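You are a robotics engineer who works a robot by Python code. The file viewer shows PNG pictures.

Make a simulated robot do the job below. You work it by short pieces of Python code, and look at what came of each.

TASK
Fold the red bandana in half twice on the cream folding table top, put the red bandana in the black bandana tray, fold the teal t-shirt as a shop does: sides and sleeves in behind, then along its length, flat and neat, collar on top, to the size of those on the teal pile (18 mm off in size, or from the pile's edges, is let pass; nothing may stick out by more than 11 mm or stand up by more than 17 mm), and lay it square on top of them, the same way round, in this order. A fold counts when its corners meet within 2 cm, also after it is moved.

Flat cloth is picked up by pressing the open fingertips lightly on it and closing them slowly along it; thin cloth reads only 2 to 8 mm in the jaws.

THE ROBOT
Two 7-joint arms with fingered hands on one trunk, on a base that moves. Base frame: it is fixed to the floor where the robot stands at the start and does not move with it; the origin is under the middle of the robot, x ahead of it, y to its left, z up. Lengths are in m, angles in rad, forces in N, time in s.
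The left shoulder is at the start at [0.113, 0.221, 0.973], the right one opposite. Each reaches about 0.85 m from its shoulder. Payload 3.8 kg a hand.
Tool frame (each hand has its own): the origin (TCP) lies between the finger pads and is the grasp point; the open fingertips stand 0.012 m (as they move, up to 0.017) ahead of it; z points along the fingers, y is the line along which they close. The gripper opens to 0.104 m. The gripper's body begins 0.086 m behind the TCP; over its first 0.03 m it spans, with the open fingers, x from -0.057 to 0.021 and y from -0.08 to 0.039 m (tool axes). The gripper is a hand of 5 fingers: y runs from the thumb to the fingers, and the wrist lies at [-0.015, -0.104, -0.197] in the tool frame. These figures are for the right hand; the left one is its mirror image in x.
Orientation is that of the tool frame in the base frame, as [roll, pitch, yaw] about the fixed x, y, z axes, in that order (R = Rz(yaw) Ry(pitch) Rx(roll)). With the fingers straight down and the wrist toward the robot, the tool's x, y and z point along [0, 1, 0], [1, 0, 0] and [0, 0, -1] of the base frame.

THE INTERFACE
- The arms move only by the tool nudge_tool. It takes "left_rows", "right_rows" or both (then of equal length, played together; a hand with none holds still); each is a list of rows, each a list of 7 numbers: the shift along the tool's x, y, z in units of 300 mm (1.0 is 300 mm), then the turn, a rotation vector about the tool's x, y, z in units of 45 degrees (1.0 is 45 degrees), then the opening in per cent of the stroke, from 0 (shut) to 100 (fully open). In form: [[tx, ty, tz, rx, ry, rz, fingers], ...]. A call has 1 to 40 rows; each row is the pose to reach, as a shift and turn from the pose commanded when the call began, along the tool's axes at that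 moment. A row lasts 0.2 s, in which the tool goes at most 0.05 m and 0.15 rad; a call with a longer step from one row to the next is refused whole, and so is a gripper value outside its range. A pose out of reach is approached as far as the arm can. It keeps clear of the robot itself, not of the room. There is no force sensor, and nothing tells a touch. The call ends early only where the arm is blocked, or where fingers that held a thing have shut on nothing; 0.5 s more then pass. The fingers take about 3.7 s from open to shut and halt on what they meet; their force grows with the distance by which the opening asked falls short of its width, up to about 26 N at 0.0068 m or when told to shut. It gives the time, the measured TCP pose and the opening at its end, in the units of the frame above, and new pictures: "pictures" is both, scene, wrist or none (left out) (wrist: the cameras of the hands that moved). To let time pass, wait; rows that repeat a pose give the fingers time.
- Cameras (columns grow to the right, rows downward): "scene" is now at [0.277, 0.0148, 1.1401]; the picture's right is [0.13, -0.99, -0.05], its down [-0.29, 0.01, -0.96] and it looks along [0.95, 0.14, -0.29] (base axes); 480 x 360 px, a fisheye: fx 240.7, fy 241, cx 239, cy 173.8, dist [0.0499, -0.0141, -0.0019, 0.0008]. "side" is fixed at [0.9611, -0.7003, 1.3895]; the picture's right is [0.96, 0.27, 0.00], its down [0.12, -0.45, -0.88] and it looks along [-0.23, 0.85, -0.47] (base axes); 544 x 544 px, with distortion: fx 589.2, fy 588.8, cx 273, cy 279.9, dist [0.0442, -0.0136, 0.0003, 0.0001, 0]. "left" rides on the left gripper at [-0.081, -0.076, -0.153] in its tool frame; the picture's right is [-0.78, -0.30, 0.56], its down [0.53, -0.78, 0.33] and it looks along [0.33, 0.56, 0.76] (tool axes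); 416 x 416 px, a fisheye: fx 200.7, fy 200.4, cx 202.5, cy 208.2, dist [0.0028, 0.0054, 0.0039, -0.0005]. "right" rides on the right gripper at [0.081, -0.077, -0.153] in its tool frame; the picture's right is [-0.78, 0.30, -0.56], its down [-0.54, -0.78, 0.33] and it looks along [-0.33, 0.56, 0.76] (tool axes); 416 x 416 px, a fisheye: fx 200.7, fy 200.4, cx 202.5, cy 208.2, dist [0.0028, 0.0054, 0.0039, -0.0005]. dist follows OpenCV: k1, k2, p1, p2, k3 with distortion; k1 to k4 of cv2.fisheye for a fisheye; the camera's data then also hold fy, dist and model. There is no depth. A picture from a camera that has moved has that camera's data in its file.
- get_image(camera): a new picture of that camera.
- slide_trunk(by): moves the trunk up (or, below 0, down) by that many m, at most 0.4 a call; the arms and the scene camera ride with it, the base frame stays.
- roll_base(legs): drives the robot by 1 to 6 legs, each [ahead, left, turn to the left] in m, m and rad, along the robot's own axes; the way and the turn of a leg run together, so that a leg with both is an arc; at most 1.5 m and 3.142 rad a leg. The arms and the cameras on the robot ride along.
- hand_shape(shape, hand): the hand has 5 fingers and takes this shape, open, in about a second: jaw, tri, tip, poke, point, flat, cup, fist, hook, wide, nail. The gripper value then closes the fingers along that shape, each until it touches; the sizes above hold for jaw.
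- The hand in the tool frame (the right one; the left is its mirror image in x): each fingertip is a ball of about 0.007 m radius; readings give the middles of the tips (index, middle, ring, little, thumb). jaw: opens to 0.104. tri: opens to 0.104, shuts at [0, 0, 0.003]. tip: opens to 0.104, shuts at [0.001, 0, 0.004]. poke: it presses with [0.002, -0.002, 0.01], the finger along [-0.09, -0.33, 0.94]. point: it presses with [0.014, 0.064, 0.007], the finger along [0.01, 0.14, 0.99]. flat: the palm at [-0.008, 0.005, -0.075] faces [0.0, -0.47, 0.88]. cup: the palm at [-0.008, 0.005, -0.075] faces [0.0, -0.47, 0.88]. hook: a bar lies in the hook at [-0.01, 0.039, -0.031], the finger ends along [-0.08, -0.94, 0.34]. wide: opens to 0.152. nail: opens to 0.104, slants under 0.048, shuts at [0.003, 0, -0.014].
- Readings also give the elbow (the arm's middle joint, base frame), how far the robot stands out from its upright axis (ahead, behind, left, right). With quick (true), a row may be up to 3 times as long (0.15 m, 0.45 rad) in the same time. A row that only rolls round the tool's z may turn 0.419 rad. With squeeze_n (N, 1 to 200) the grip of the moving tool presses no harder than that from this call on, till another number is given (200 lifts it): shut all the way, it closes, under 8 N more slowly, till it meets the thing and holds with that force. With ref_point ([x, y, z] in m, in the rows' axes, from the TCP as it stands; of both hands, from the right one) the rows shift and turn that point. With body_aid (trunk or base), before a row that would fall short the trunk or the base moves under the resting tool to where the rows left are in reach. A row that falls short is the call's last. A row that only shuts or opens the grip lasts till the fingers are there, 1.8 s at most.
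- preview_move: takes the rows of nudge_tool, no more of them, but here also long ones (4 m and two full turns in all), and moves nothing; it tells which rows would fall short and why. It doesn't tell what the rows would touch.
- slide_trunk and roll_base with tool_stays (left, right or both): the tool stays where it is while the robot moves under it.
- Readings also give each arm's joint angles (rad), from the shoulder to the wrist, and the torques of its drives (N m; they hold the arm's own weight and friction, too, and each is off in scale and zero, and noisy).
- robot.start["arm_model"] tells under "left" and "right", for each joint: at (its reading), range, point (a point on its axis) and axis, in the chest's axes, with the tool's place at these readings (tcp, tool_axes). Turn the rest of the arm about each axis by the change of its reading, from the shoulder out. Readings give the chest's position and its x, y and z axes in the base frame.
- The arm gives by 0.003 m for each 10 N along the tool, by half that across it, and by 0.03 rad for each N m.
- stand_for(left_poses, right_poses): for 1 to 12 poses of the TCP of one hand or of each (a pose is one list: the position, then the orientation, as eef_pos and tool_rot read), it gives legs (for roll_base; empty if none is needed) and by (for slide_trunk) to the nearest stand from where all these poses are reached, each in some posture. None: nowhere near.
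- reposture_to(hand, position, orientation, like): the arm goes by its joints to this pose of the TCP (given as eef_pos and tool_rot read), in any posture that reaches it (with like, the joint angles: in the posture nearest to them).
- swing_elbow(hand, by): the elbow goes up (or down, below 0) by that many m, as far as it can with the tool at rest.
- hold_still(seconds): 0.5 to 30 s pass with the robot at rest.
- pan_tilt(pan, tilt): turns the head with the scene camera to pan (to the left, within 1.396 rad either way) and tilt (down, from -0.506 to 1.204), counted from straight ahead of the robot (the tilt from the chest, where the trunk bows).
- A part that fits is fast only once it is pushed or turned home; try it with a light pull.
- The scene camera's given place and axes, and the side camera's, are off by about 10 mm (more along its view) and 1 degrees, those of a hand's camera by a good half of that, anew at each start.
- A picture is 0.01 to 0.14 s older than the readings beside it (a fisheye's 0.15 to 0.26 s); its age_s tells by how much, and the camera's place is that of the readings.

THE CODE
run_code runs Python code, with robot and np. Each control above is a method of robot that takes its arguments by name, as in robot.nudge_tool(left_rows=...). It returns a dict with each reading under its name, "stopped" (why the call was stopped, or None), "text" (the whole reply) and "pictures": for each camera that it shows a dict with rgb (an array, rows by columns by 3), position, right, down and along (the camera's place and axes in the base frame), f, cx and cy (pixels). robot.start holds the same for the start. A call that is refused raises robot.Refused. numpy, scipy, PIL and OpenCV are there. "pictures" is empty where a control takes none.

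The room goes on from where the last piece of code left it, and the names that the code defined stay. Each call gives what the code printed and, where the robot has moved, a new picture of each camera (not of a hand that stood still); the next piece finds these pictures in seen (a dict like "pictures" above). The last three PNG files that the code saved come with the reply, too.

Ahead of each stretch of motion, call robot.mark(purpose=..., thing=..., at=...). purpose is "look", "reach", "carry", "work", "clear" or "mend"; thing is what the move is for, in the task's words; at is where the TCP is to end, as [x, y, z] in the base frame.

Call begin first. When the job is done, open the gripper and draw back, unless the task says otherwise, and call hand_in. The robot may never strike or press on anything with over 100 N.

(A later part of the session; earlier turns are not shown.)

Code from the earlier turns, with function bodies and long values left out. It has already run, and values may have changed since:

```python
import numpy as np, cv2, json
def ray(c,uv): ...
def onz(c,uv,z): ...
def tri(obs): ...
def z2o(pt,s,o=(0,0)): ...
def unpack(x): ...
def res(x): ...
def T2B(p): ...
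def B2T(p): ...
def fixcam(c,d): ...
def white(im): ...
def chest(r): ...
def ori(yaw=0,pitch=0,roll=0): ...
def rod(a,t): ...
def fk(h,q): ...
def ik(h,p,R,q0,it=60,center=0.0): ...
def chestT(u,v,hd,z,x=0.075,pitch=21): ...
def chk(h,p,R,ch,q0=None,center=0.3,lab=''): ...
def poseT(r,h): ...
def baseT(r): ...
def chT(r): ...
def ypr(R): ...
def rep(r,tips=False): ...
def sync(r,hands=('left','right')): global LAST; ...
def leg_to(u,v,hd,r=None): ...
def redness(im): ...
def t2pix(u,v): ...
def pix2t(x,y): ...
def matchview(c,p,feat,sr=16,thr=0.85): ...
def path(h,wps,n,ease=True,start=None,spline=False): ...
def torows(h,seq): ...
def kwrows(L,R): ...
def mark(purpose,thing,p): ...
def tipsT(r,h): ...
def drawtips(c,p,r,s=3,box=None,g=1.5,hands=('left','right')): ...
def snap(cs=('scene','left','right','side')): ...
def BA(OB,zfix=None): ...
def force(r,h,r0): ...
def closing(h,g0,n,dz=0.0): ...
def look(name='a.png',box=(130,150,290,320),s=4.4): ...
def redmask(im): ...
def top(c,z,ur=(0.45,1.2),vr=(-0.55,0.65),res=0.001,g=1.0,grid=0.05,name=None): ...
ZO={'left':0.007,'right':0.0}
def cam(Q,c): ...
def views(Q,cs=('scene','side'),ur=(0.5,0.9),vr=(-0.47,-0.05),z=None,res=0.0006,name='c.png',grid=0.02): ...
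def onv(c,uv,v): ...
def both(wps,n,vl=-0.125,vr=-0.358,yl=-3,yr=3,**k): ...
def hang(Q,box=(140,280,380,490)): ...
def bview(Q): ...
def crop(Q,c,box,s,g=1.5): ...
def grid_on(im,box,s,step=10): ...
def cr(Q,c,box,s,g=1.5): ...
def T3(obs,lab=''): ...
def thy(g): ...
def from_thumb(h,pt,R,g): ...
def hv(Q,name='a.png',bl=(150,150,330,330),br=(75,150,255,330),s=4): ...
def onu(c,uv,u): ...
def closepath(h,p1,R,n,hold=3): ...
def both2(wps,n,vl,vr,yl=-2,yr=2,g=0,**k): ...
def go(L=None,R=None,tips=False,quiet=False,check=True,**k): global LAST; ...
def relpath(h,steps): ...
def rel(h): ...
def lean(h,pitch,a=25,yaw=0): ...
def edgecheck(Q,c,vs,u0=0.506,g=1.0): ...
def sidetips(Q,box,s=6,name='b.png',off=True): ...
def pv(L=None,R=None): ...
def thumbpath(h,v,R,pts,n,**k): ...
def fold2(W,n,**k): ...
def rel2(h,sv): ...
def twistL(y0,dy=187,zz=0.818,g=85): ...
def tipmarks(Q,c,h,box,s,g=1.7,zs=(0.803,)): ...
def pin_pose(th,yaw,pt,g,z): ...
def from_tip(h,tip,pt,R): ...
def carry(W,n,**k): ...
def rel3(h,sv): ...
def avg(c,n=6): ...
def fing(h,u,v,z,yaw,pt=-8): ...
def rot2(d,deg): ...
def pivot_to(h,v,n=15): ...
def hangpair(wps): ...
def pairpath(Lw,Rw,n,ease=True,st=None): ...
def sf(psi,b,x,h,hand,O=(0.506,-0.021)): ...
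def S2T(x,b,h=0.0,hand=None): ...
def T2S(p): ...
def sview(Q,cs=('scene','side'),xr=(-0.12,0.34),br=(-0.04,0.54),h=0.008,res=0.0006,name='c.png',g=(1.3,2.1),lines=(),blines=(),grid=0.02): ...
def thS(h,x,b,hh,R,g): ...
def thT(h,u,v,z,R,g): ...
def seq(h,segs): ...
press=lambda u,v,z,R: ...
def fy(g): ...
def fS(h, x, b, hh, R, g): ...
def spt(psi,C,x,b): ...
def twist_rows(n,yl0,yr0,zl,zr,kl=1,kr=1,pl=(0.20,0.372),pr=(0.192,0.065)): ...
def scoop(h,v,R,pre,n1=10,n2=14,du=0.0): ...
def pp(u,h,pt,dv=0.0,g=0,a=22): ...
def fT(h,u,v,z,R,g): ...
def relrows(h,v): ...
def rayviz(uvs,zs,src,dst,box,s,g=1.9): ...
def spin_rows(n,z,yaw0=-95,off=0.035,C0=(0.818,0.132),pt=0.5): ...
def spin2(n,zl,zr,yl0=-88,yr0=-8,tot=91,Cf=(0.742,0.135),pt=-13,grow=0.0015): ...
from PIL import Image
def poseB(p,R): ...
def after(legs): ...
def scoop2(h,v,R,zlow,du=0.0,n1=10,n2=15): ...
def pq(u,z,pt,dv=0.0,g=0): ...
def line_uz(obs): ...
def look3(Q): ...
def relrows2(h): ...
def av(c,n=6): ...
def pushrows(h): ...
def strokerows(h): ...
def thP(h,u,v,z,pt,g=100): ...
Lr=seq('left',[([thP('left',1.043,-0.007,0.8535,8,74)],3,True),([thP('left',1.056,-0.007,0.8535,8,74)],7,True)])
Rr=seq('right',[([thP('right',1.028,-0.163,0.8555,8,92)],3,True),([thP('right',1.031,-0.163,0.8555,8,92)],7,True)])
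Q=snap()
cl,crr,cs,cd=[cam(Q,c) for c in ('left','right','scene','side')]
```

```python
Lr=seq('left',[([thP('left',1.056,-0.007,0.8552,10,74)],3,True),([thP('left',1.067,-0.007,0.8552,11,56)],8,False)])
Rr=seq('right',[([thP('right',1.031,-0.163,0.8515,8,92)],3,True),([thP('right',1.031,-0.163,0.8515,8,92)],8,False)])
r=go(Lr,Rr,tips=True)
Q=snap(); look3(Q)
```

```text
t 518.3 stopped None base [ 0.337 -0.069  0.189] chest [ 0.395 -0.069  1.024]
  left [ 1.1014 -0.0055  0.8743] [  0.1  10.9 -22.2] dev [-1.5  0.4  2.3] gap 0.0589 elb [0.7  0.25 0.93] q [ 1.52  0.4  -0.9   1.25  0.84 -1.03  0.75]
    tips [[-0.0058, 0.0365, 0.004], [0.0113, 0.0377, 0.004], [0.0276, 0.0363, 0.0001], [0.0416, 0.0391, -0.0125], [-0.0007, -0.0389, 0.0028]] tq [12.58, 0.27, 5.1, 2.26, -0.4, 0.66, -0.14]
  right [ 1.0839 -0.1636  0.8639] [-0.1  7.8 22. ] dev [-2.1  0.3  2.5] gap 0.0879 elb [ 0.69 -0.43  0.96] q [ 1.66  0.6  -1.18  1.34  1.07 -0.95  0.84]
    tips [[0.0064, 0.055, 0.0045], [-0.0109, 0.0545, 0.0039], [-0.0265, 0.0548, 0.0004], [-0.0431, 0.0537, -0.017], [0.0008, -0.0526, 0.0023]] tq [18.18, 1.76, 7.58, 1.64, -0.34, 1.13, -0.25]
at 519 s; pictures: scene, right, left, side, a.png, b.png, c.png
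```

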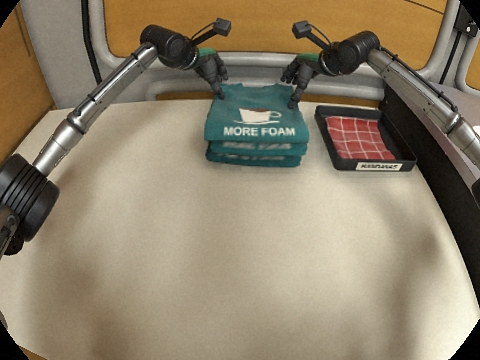

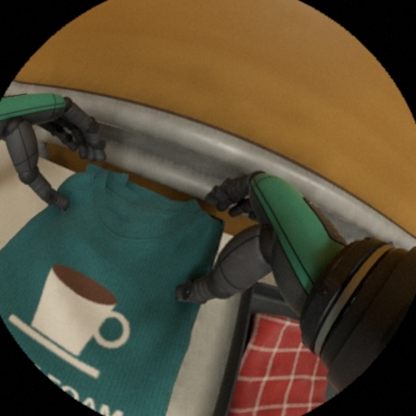

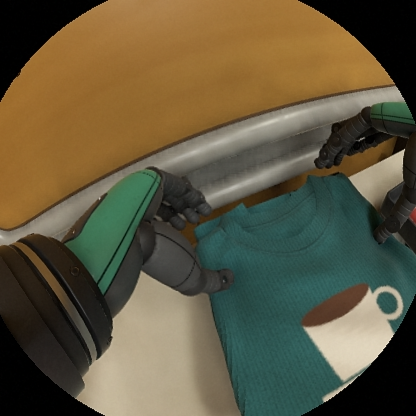

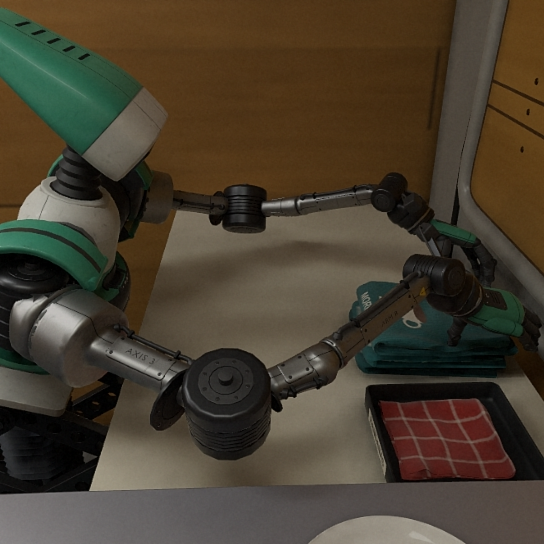

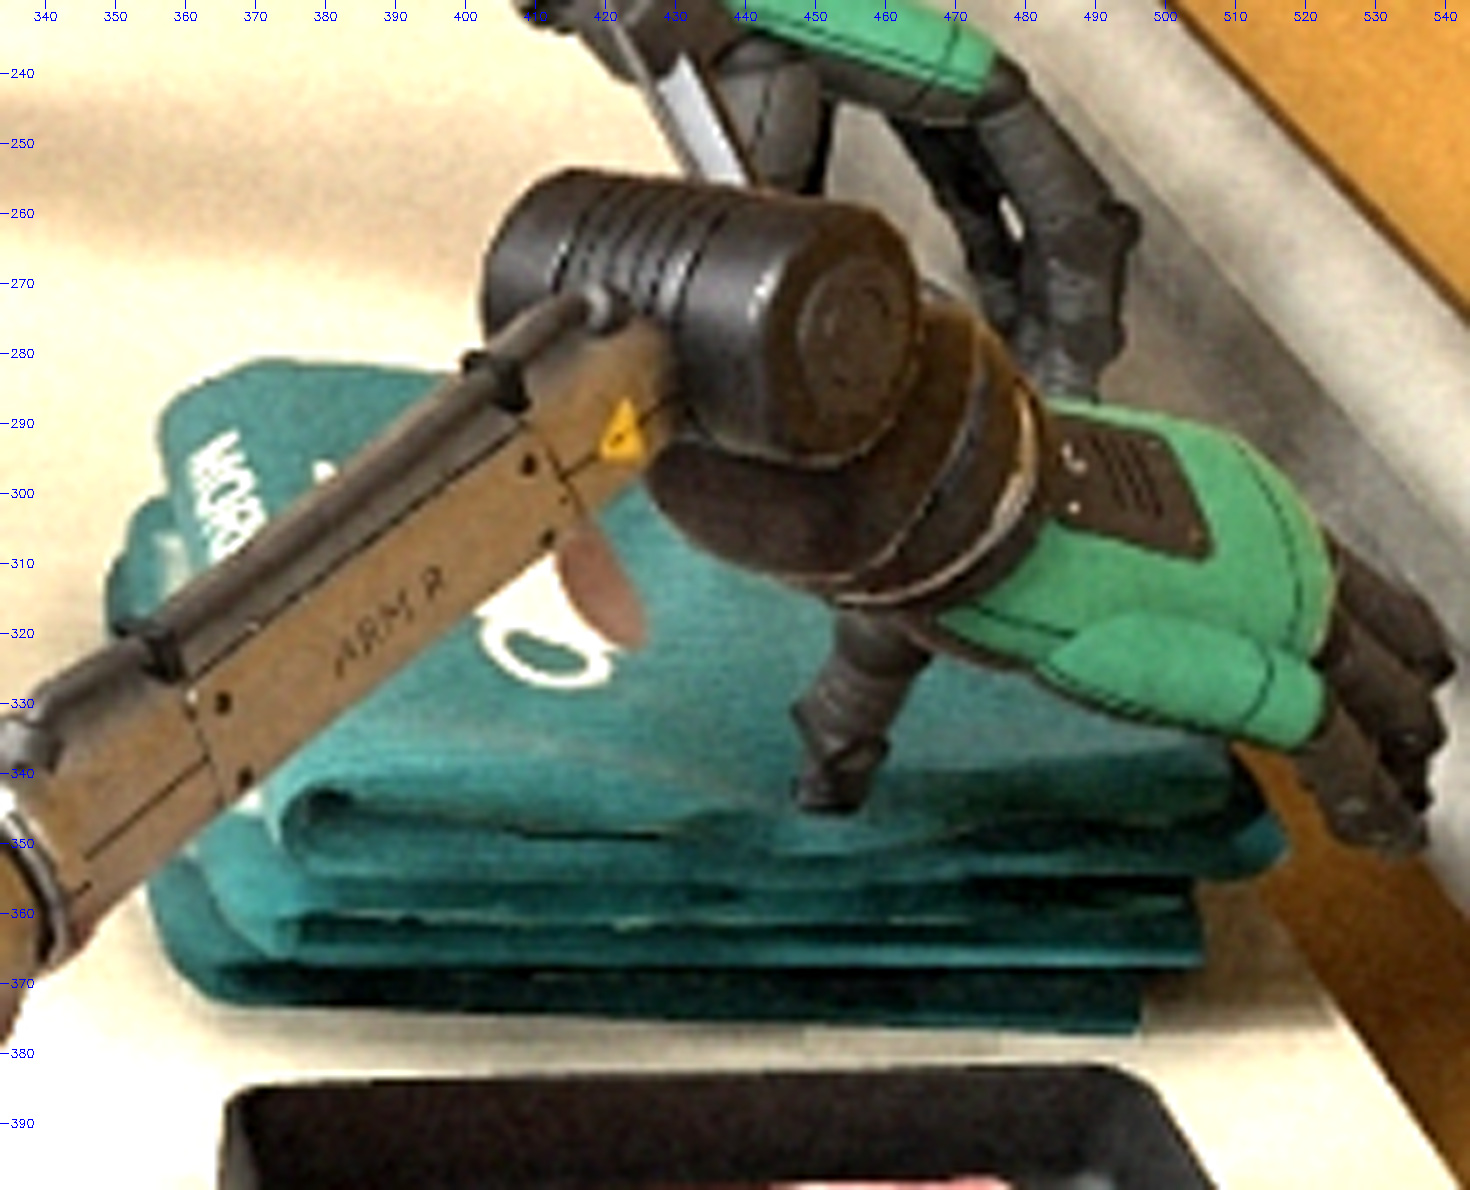

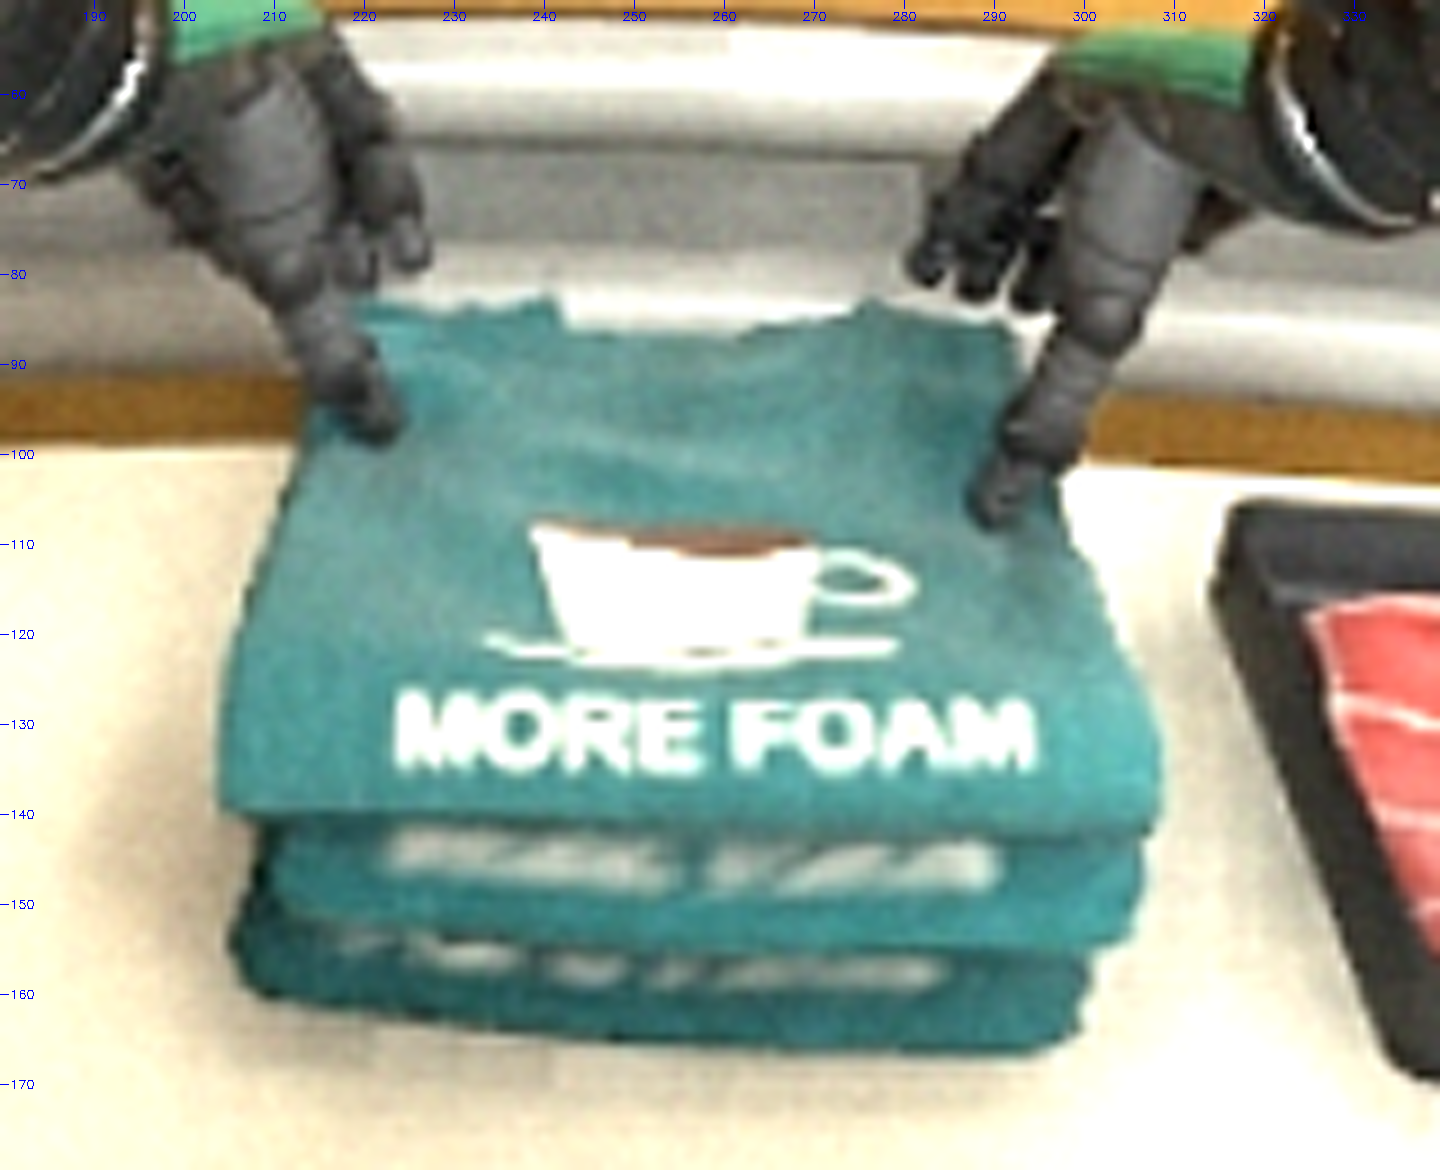

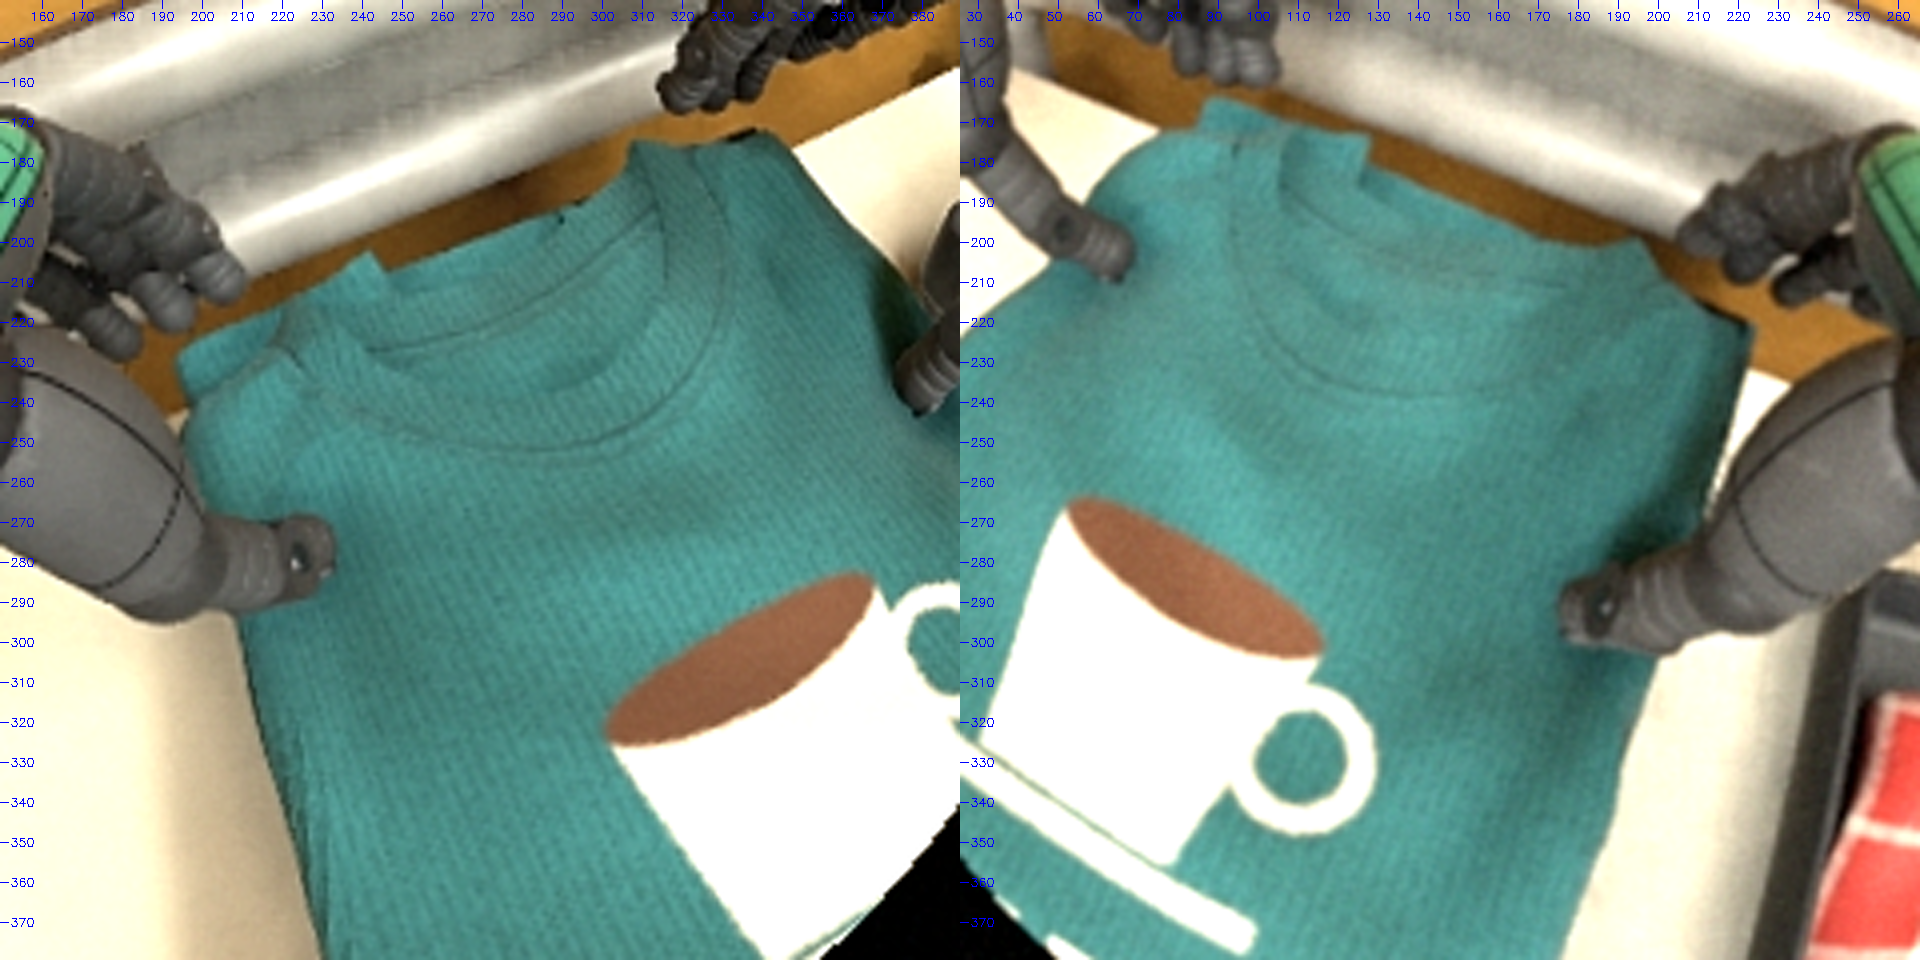

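```python
Image.fromarray(np.hstack([cr(Q,'left',(185,190,285,270),10,2.4),cr(Q,'right',(50,150,150,230),10,2.6)])).save('a.png')
cl,crr,cs,cd=[cam(Q,c) for c in ('left','right','scene','side')]
T3([(cl,(307,174.5)),(crr,(196,198.5))],'R collar tip')
T3([(cl,(224,214)),(crr,(108,172))],'L collar tip')
T3([(cl,(243,202.5)),(crr,(128,173))],'L tab')
T3([(cl,(194,228)),(crr,(87.5,163.5))],'L hem')
T3([(cl,(197,241)),(crr,(77,172))],'L shoulder')
T3([(cl,(219,226)),(crr,(93,174.5))],'L shoulder inner')
T3([(cl,(301,323.5)),(crr,(52,266)),(cs,(238.5,108.3))],'cup L'); T3([(cl,(368.5,285)),(crr,(116.5,301)),(cs,(270,109.5)),(cd,(426,321))],'cup R')
```

```text
R collar tip [ 1.1419 -0.1424  0.8568] [array([0. , 0.1]), array([ 0.1, -0.1])]
L collar tip [ 1.1295 -0.0294  0.8601] [array([0.5, 1.4]), array([ 0.5, -1.1])]
L tab [ 1.1368 -0.0536  0.8604] [array([-0.1, -0.4]), array([-0.1,  0.3])]
L hem [1.1298 0.0055 0.8586] [array([0. , 0.1]), array([ 0. , -0.1])]
L shoulder [1.1096 0.006  0.861 ] [array([0.3, 1. ]), array([ 0.4, -0.8])]
L shoulder inner [ 1.1122 -0.0197  0.8663] [array([0.6, 1.7]), array([ 0.6, -1.3])]
cup L [ 1.0001 -0.048   0.8635] [array([-0.7,  2.7]), array([ 1.2, -0.8]), array([ 0.3, -0.3])]
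cup R [ 1.0005 -0.1138  0.8641] [array([-0.5, -0.3]), array([-0.3, -1.3]), array([ 0.1, -1.2]), array([-1.7,  1.4])]
at 519 s; pictures: a.png
```

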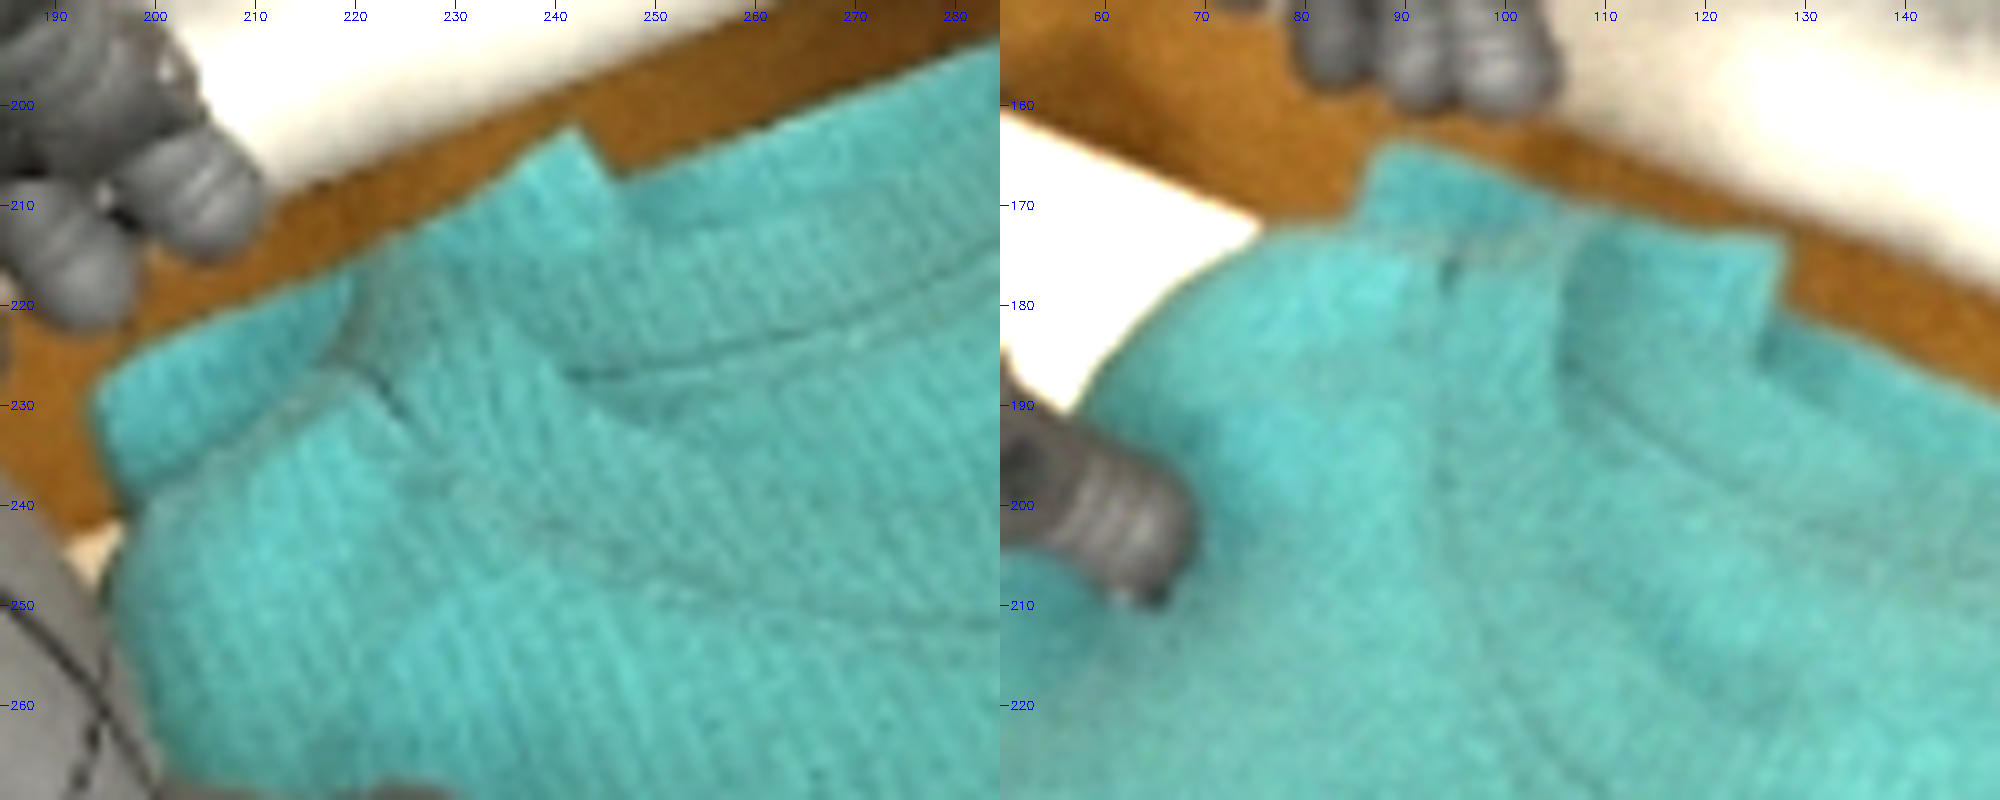

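```python
Lr=seq('left',[([thP('left',1.083,-0.007,0.8540,13,36)],9,False)])
r=go(Lr,None,tips=True)
Q=snap(); look3(Q)
```

```text
t 525.1 stopped None base [ 0.337 -0.069  0.189] chest [ 0.395 -0.069  1.024]
  left [ 1.1078 -0.005   0.8729] [  0.2  13.1 -22. ] dev [-0.6  0.9  3.2] gap 0.0364 elb [0.7  0.25 0.93] q [ 1.51  0.4  -0.91  1.24  0.81 -0.99  0.76]
    tips [[-0.0062, 0.0243, 0.0038], [0.0117, 0.0256, 0.0042], [0.0274, 0.0273, 0.0], [0.043, 0.028, -0.0122], [-0.0014, -0.0258, 0.0029]] tq [12.0, -0.29, 4.47, 2.65, 0.13, 0.14, -0.18]
  right [ 1.0844 -0.1634  0.8636] [-0.1  7.8 22. ] dev [-1.6  0.5  2.2] gap 0.0883 elb [ 0.69 -0.43  0.97] q [ 1.66  0.6  -1.18  1.33  1.07 -0.95  0.84]
    tips [[0.0064, 0.055, 0.0045], [-0.0109, 0.0545, 0.0039], [-0.0265, 0.0548, 0.0004], [-0.0431, 0.0537, -0.017], [-0.0001, -0.0522, 0.0026]] tq [17.82, 1.47, 7.36, 1.49, -0.27, 1.0, -0.3]
at 525 s; pictures: scene, left, side, a.png, b.png, c.png
```

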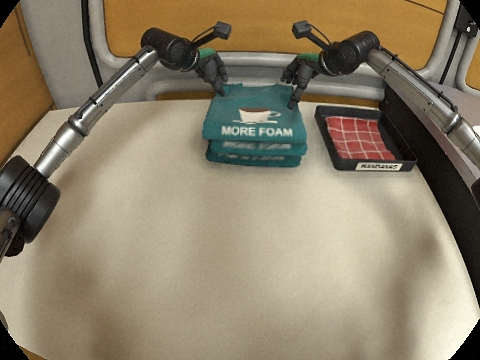

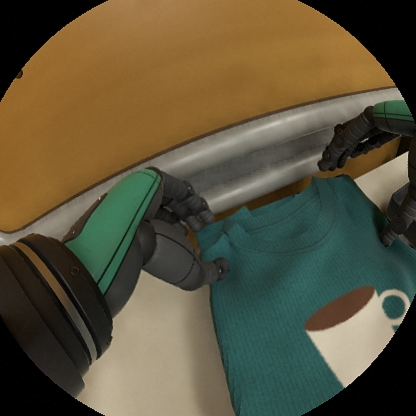

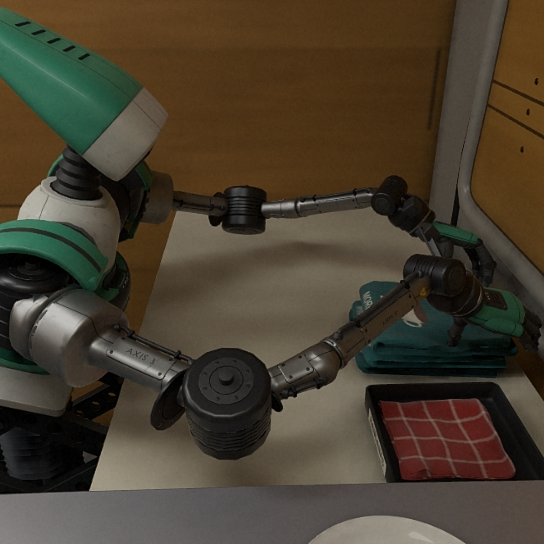

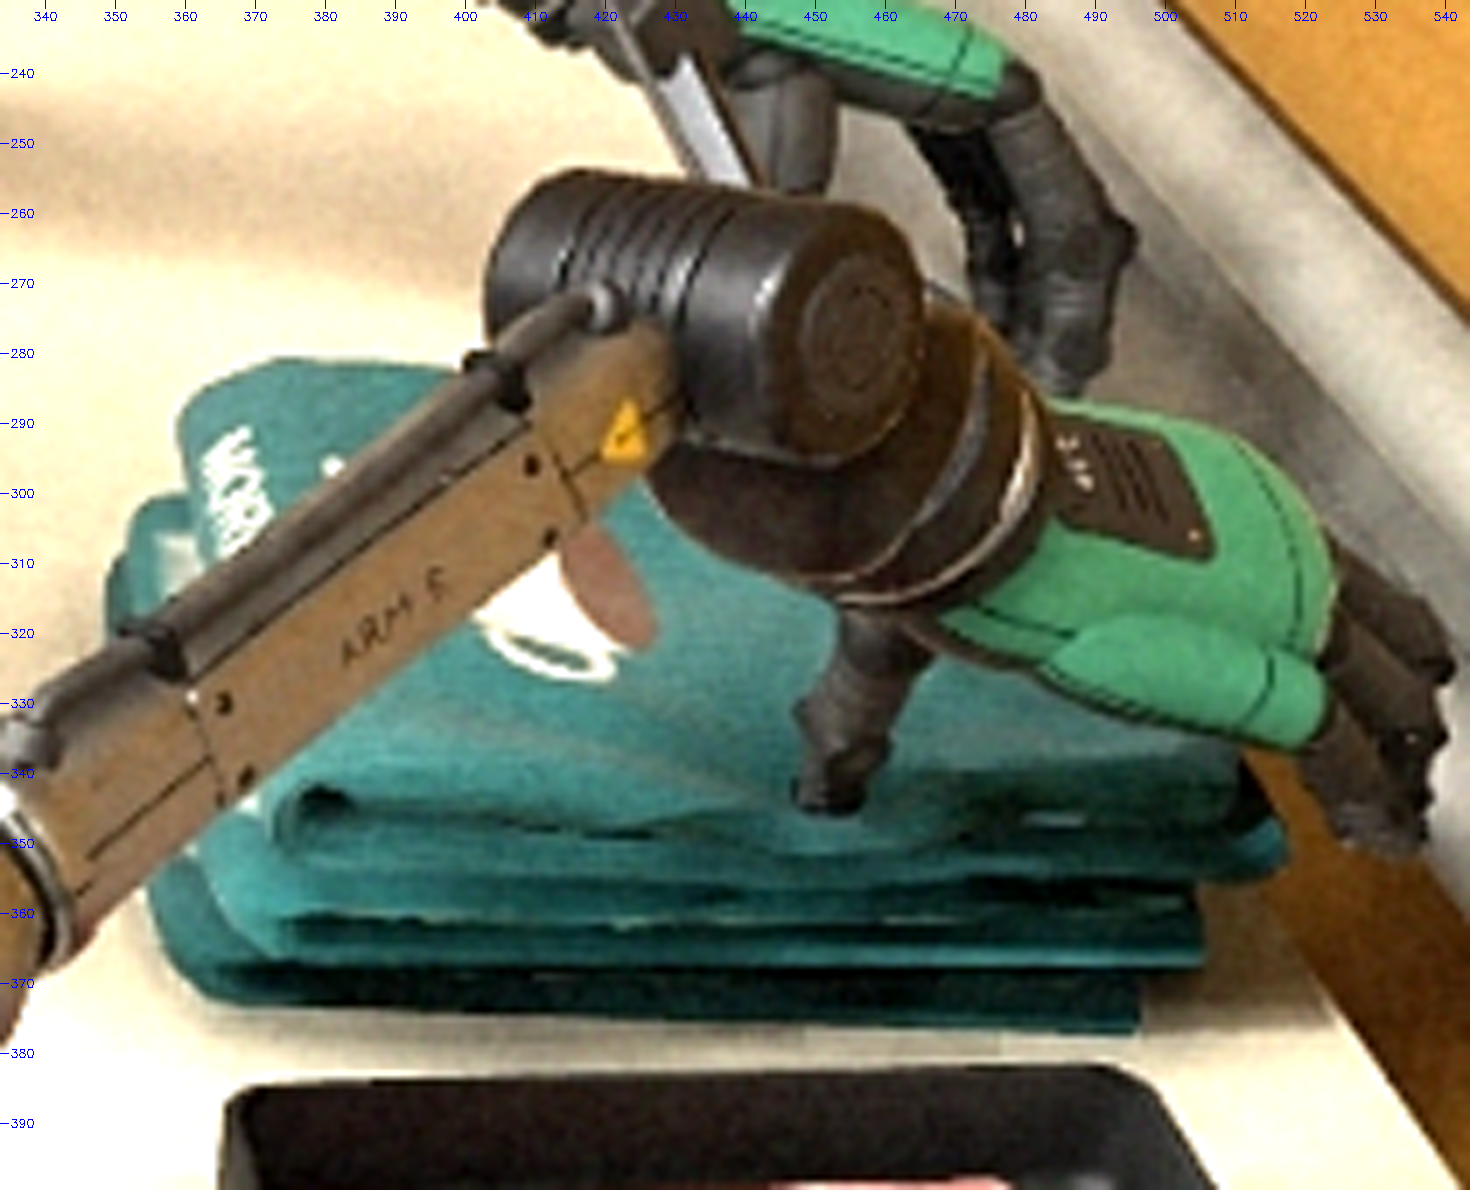

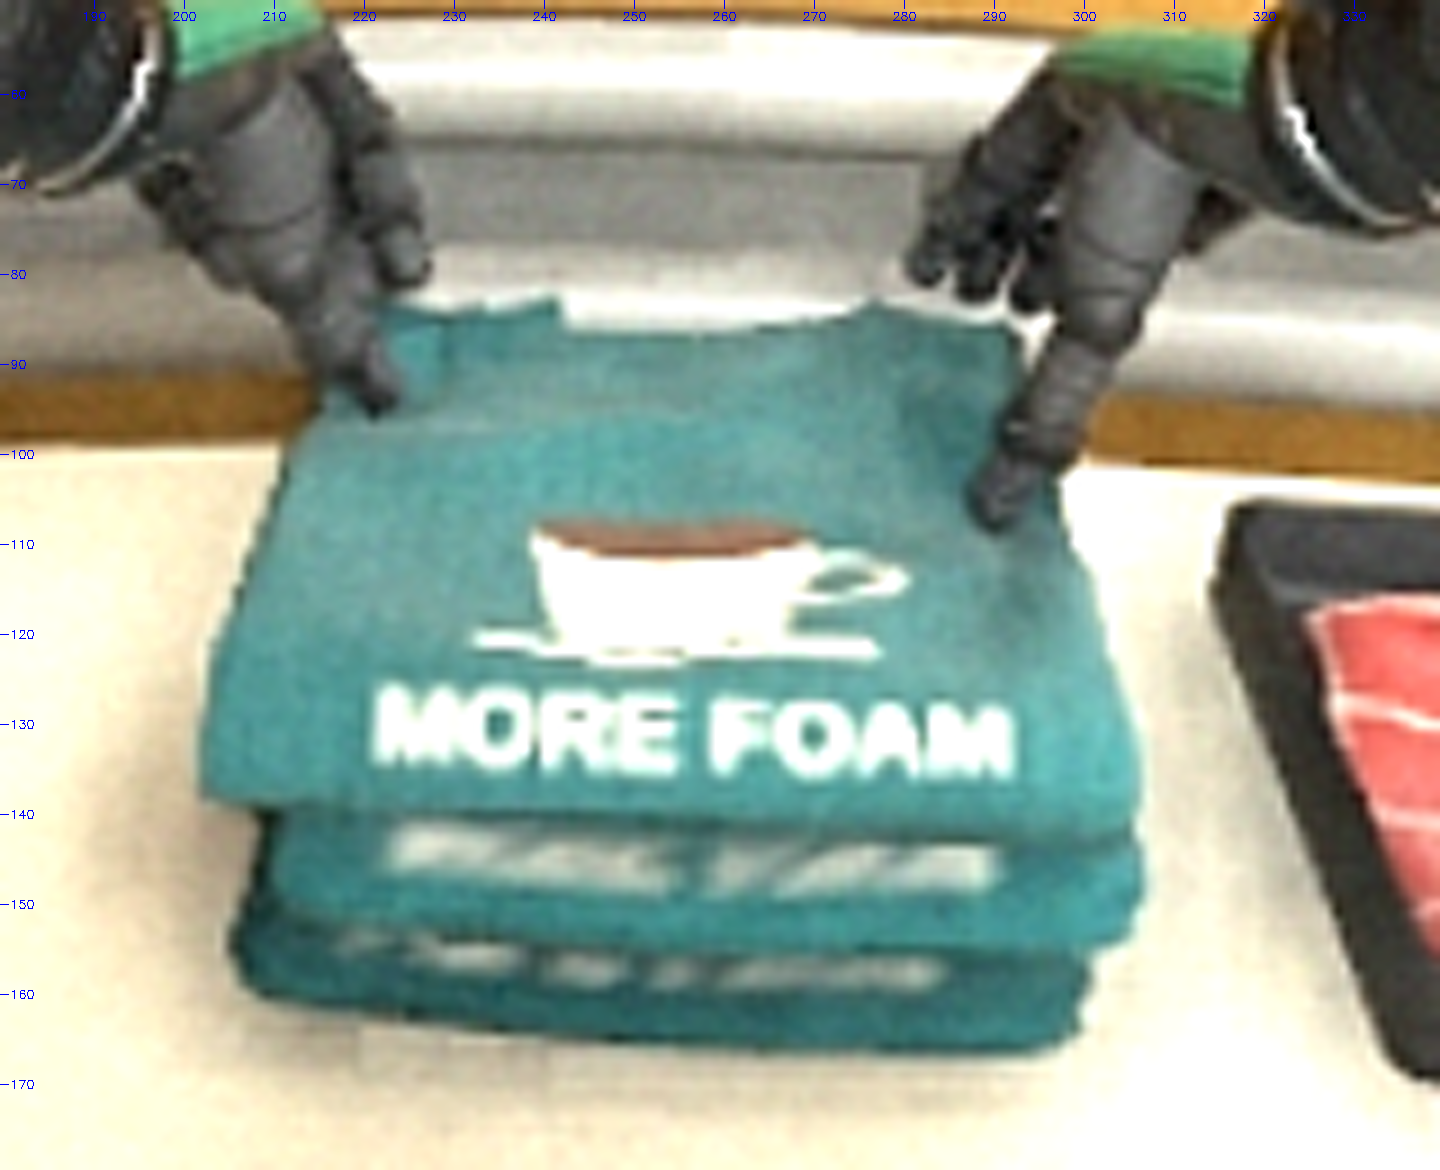

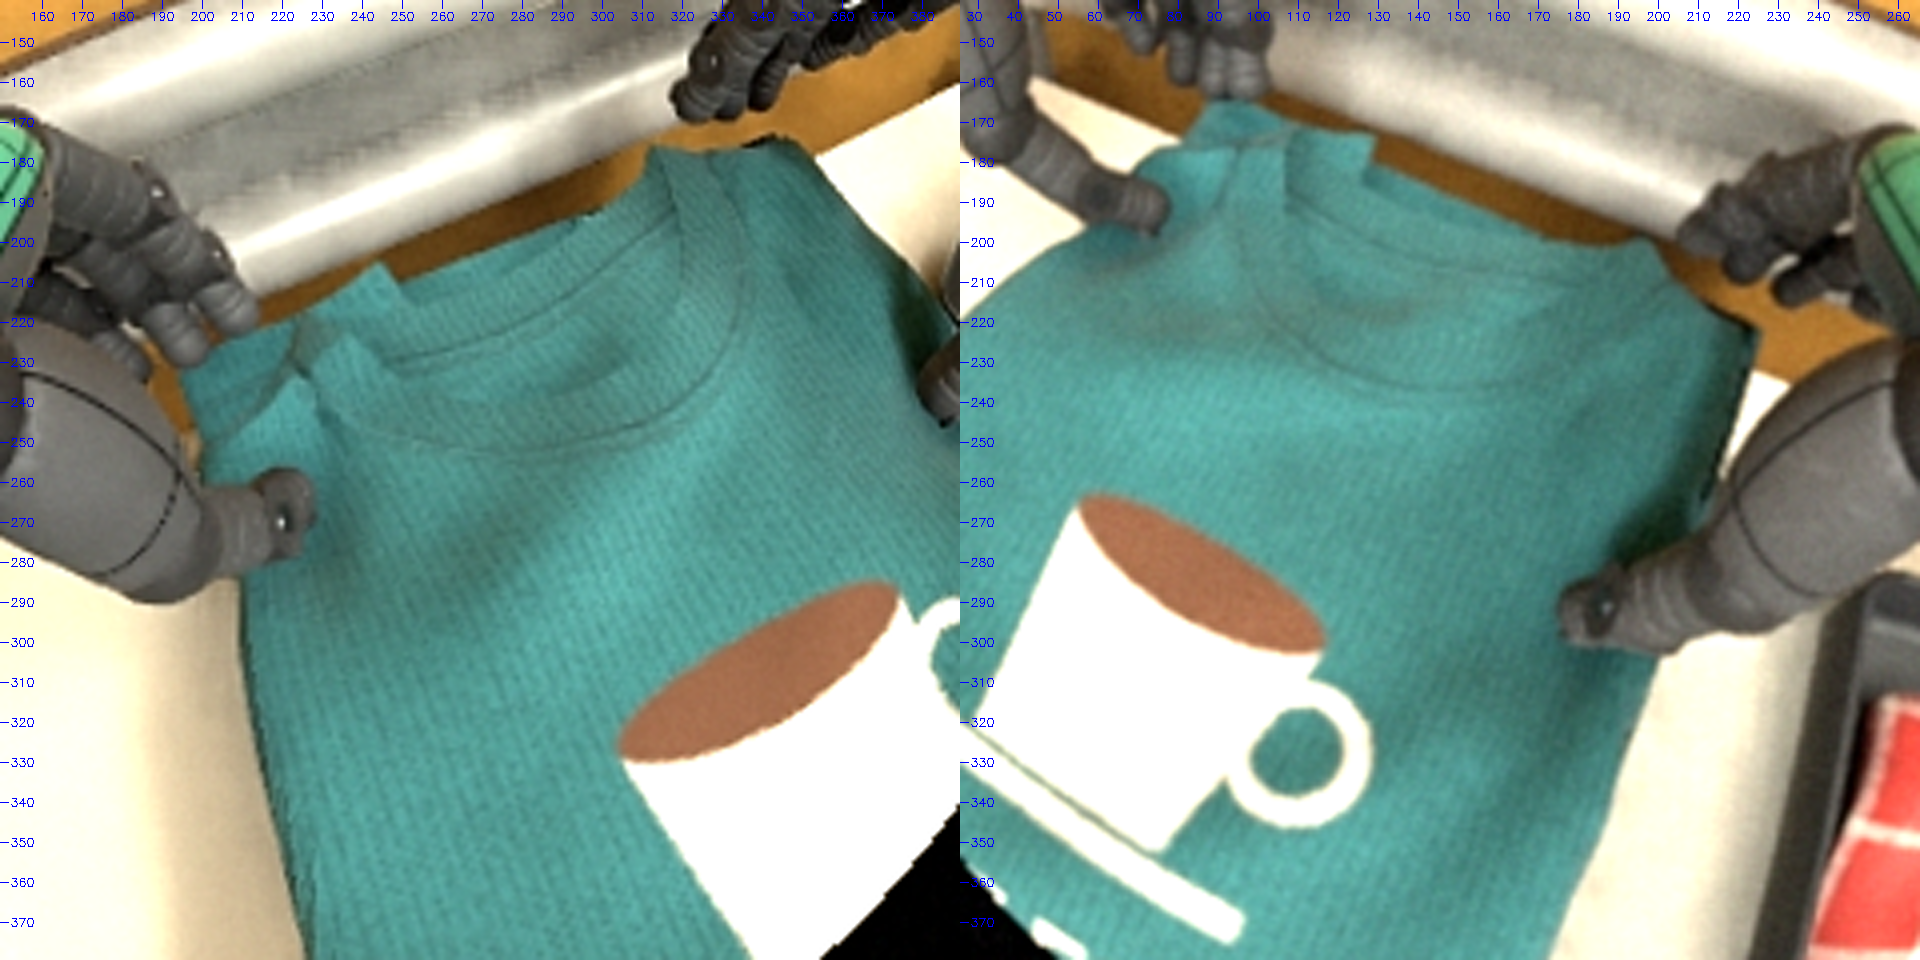

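```python
mark('mend','teal t-shirt',(1.10,-0.007,0.87))
Lr=seq('left',[([thP('left',1.063,-0.007,0.8535,10,62)],10,False)])
r=go(Lr,None,tips=True)
Q=snap(); look3(Q)
```

```text
t 528.1 stopped None base [ 0.337 -0.069  0.189] chest [ 0.395 -0.069  1.024]
  left [ 1.1022 -0.0055  0.8741] [  0.1  10.  -22.2] dev [0.  0.4 3.9] gap 0.0673 elb [0.7  0.24 0.93] q [ 1.53  0.39 -0.9   1.23  0.85 -1.04  0.74]
    tips [[-0.0061, 0.04, 0.0039], [0.0106, 0.0394, 0.0043], [0.0276, 0.0393, 0.0005], [0.0417, 0.0425, -0.0118], [-0.0008, -0.0436, 0.0026]] tq [11.16, 0.41, 4.03, 2.53, 0.05, -0.02, -0.23]
  right [ 1.0844 -0.1634  0.8637] [-0.1  7.8 22. ] dev [-1.6  0.5  2.3] gap 0.0883 elb [ 0.69 -0.43  0.97] q [ 1.66  0.6  -1.18  1.33  1.07 -0.95  0.84]
    tips [[0.0064, 0.055, 0.0045], [-0.0109, 0.0545, 0.0039], [-0.0265, 0.0548, 0.0004], [-0.0431, 0.0537, -0.017], [-0.0001, -0.0522, 0.0026]] tq [17.68, 1.87, 7.32, 1.52, -0.26, 1.07, -0.27]
at 528 s; pictures: scene, left, side, a.png, b.png, c.png
```

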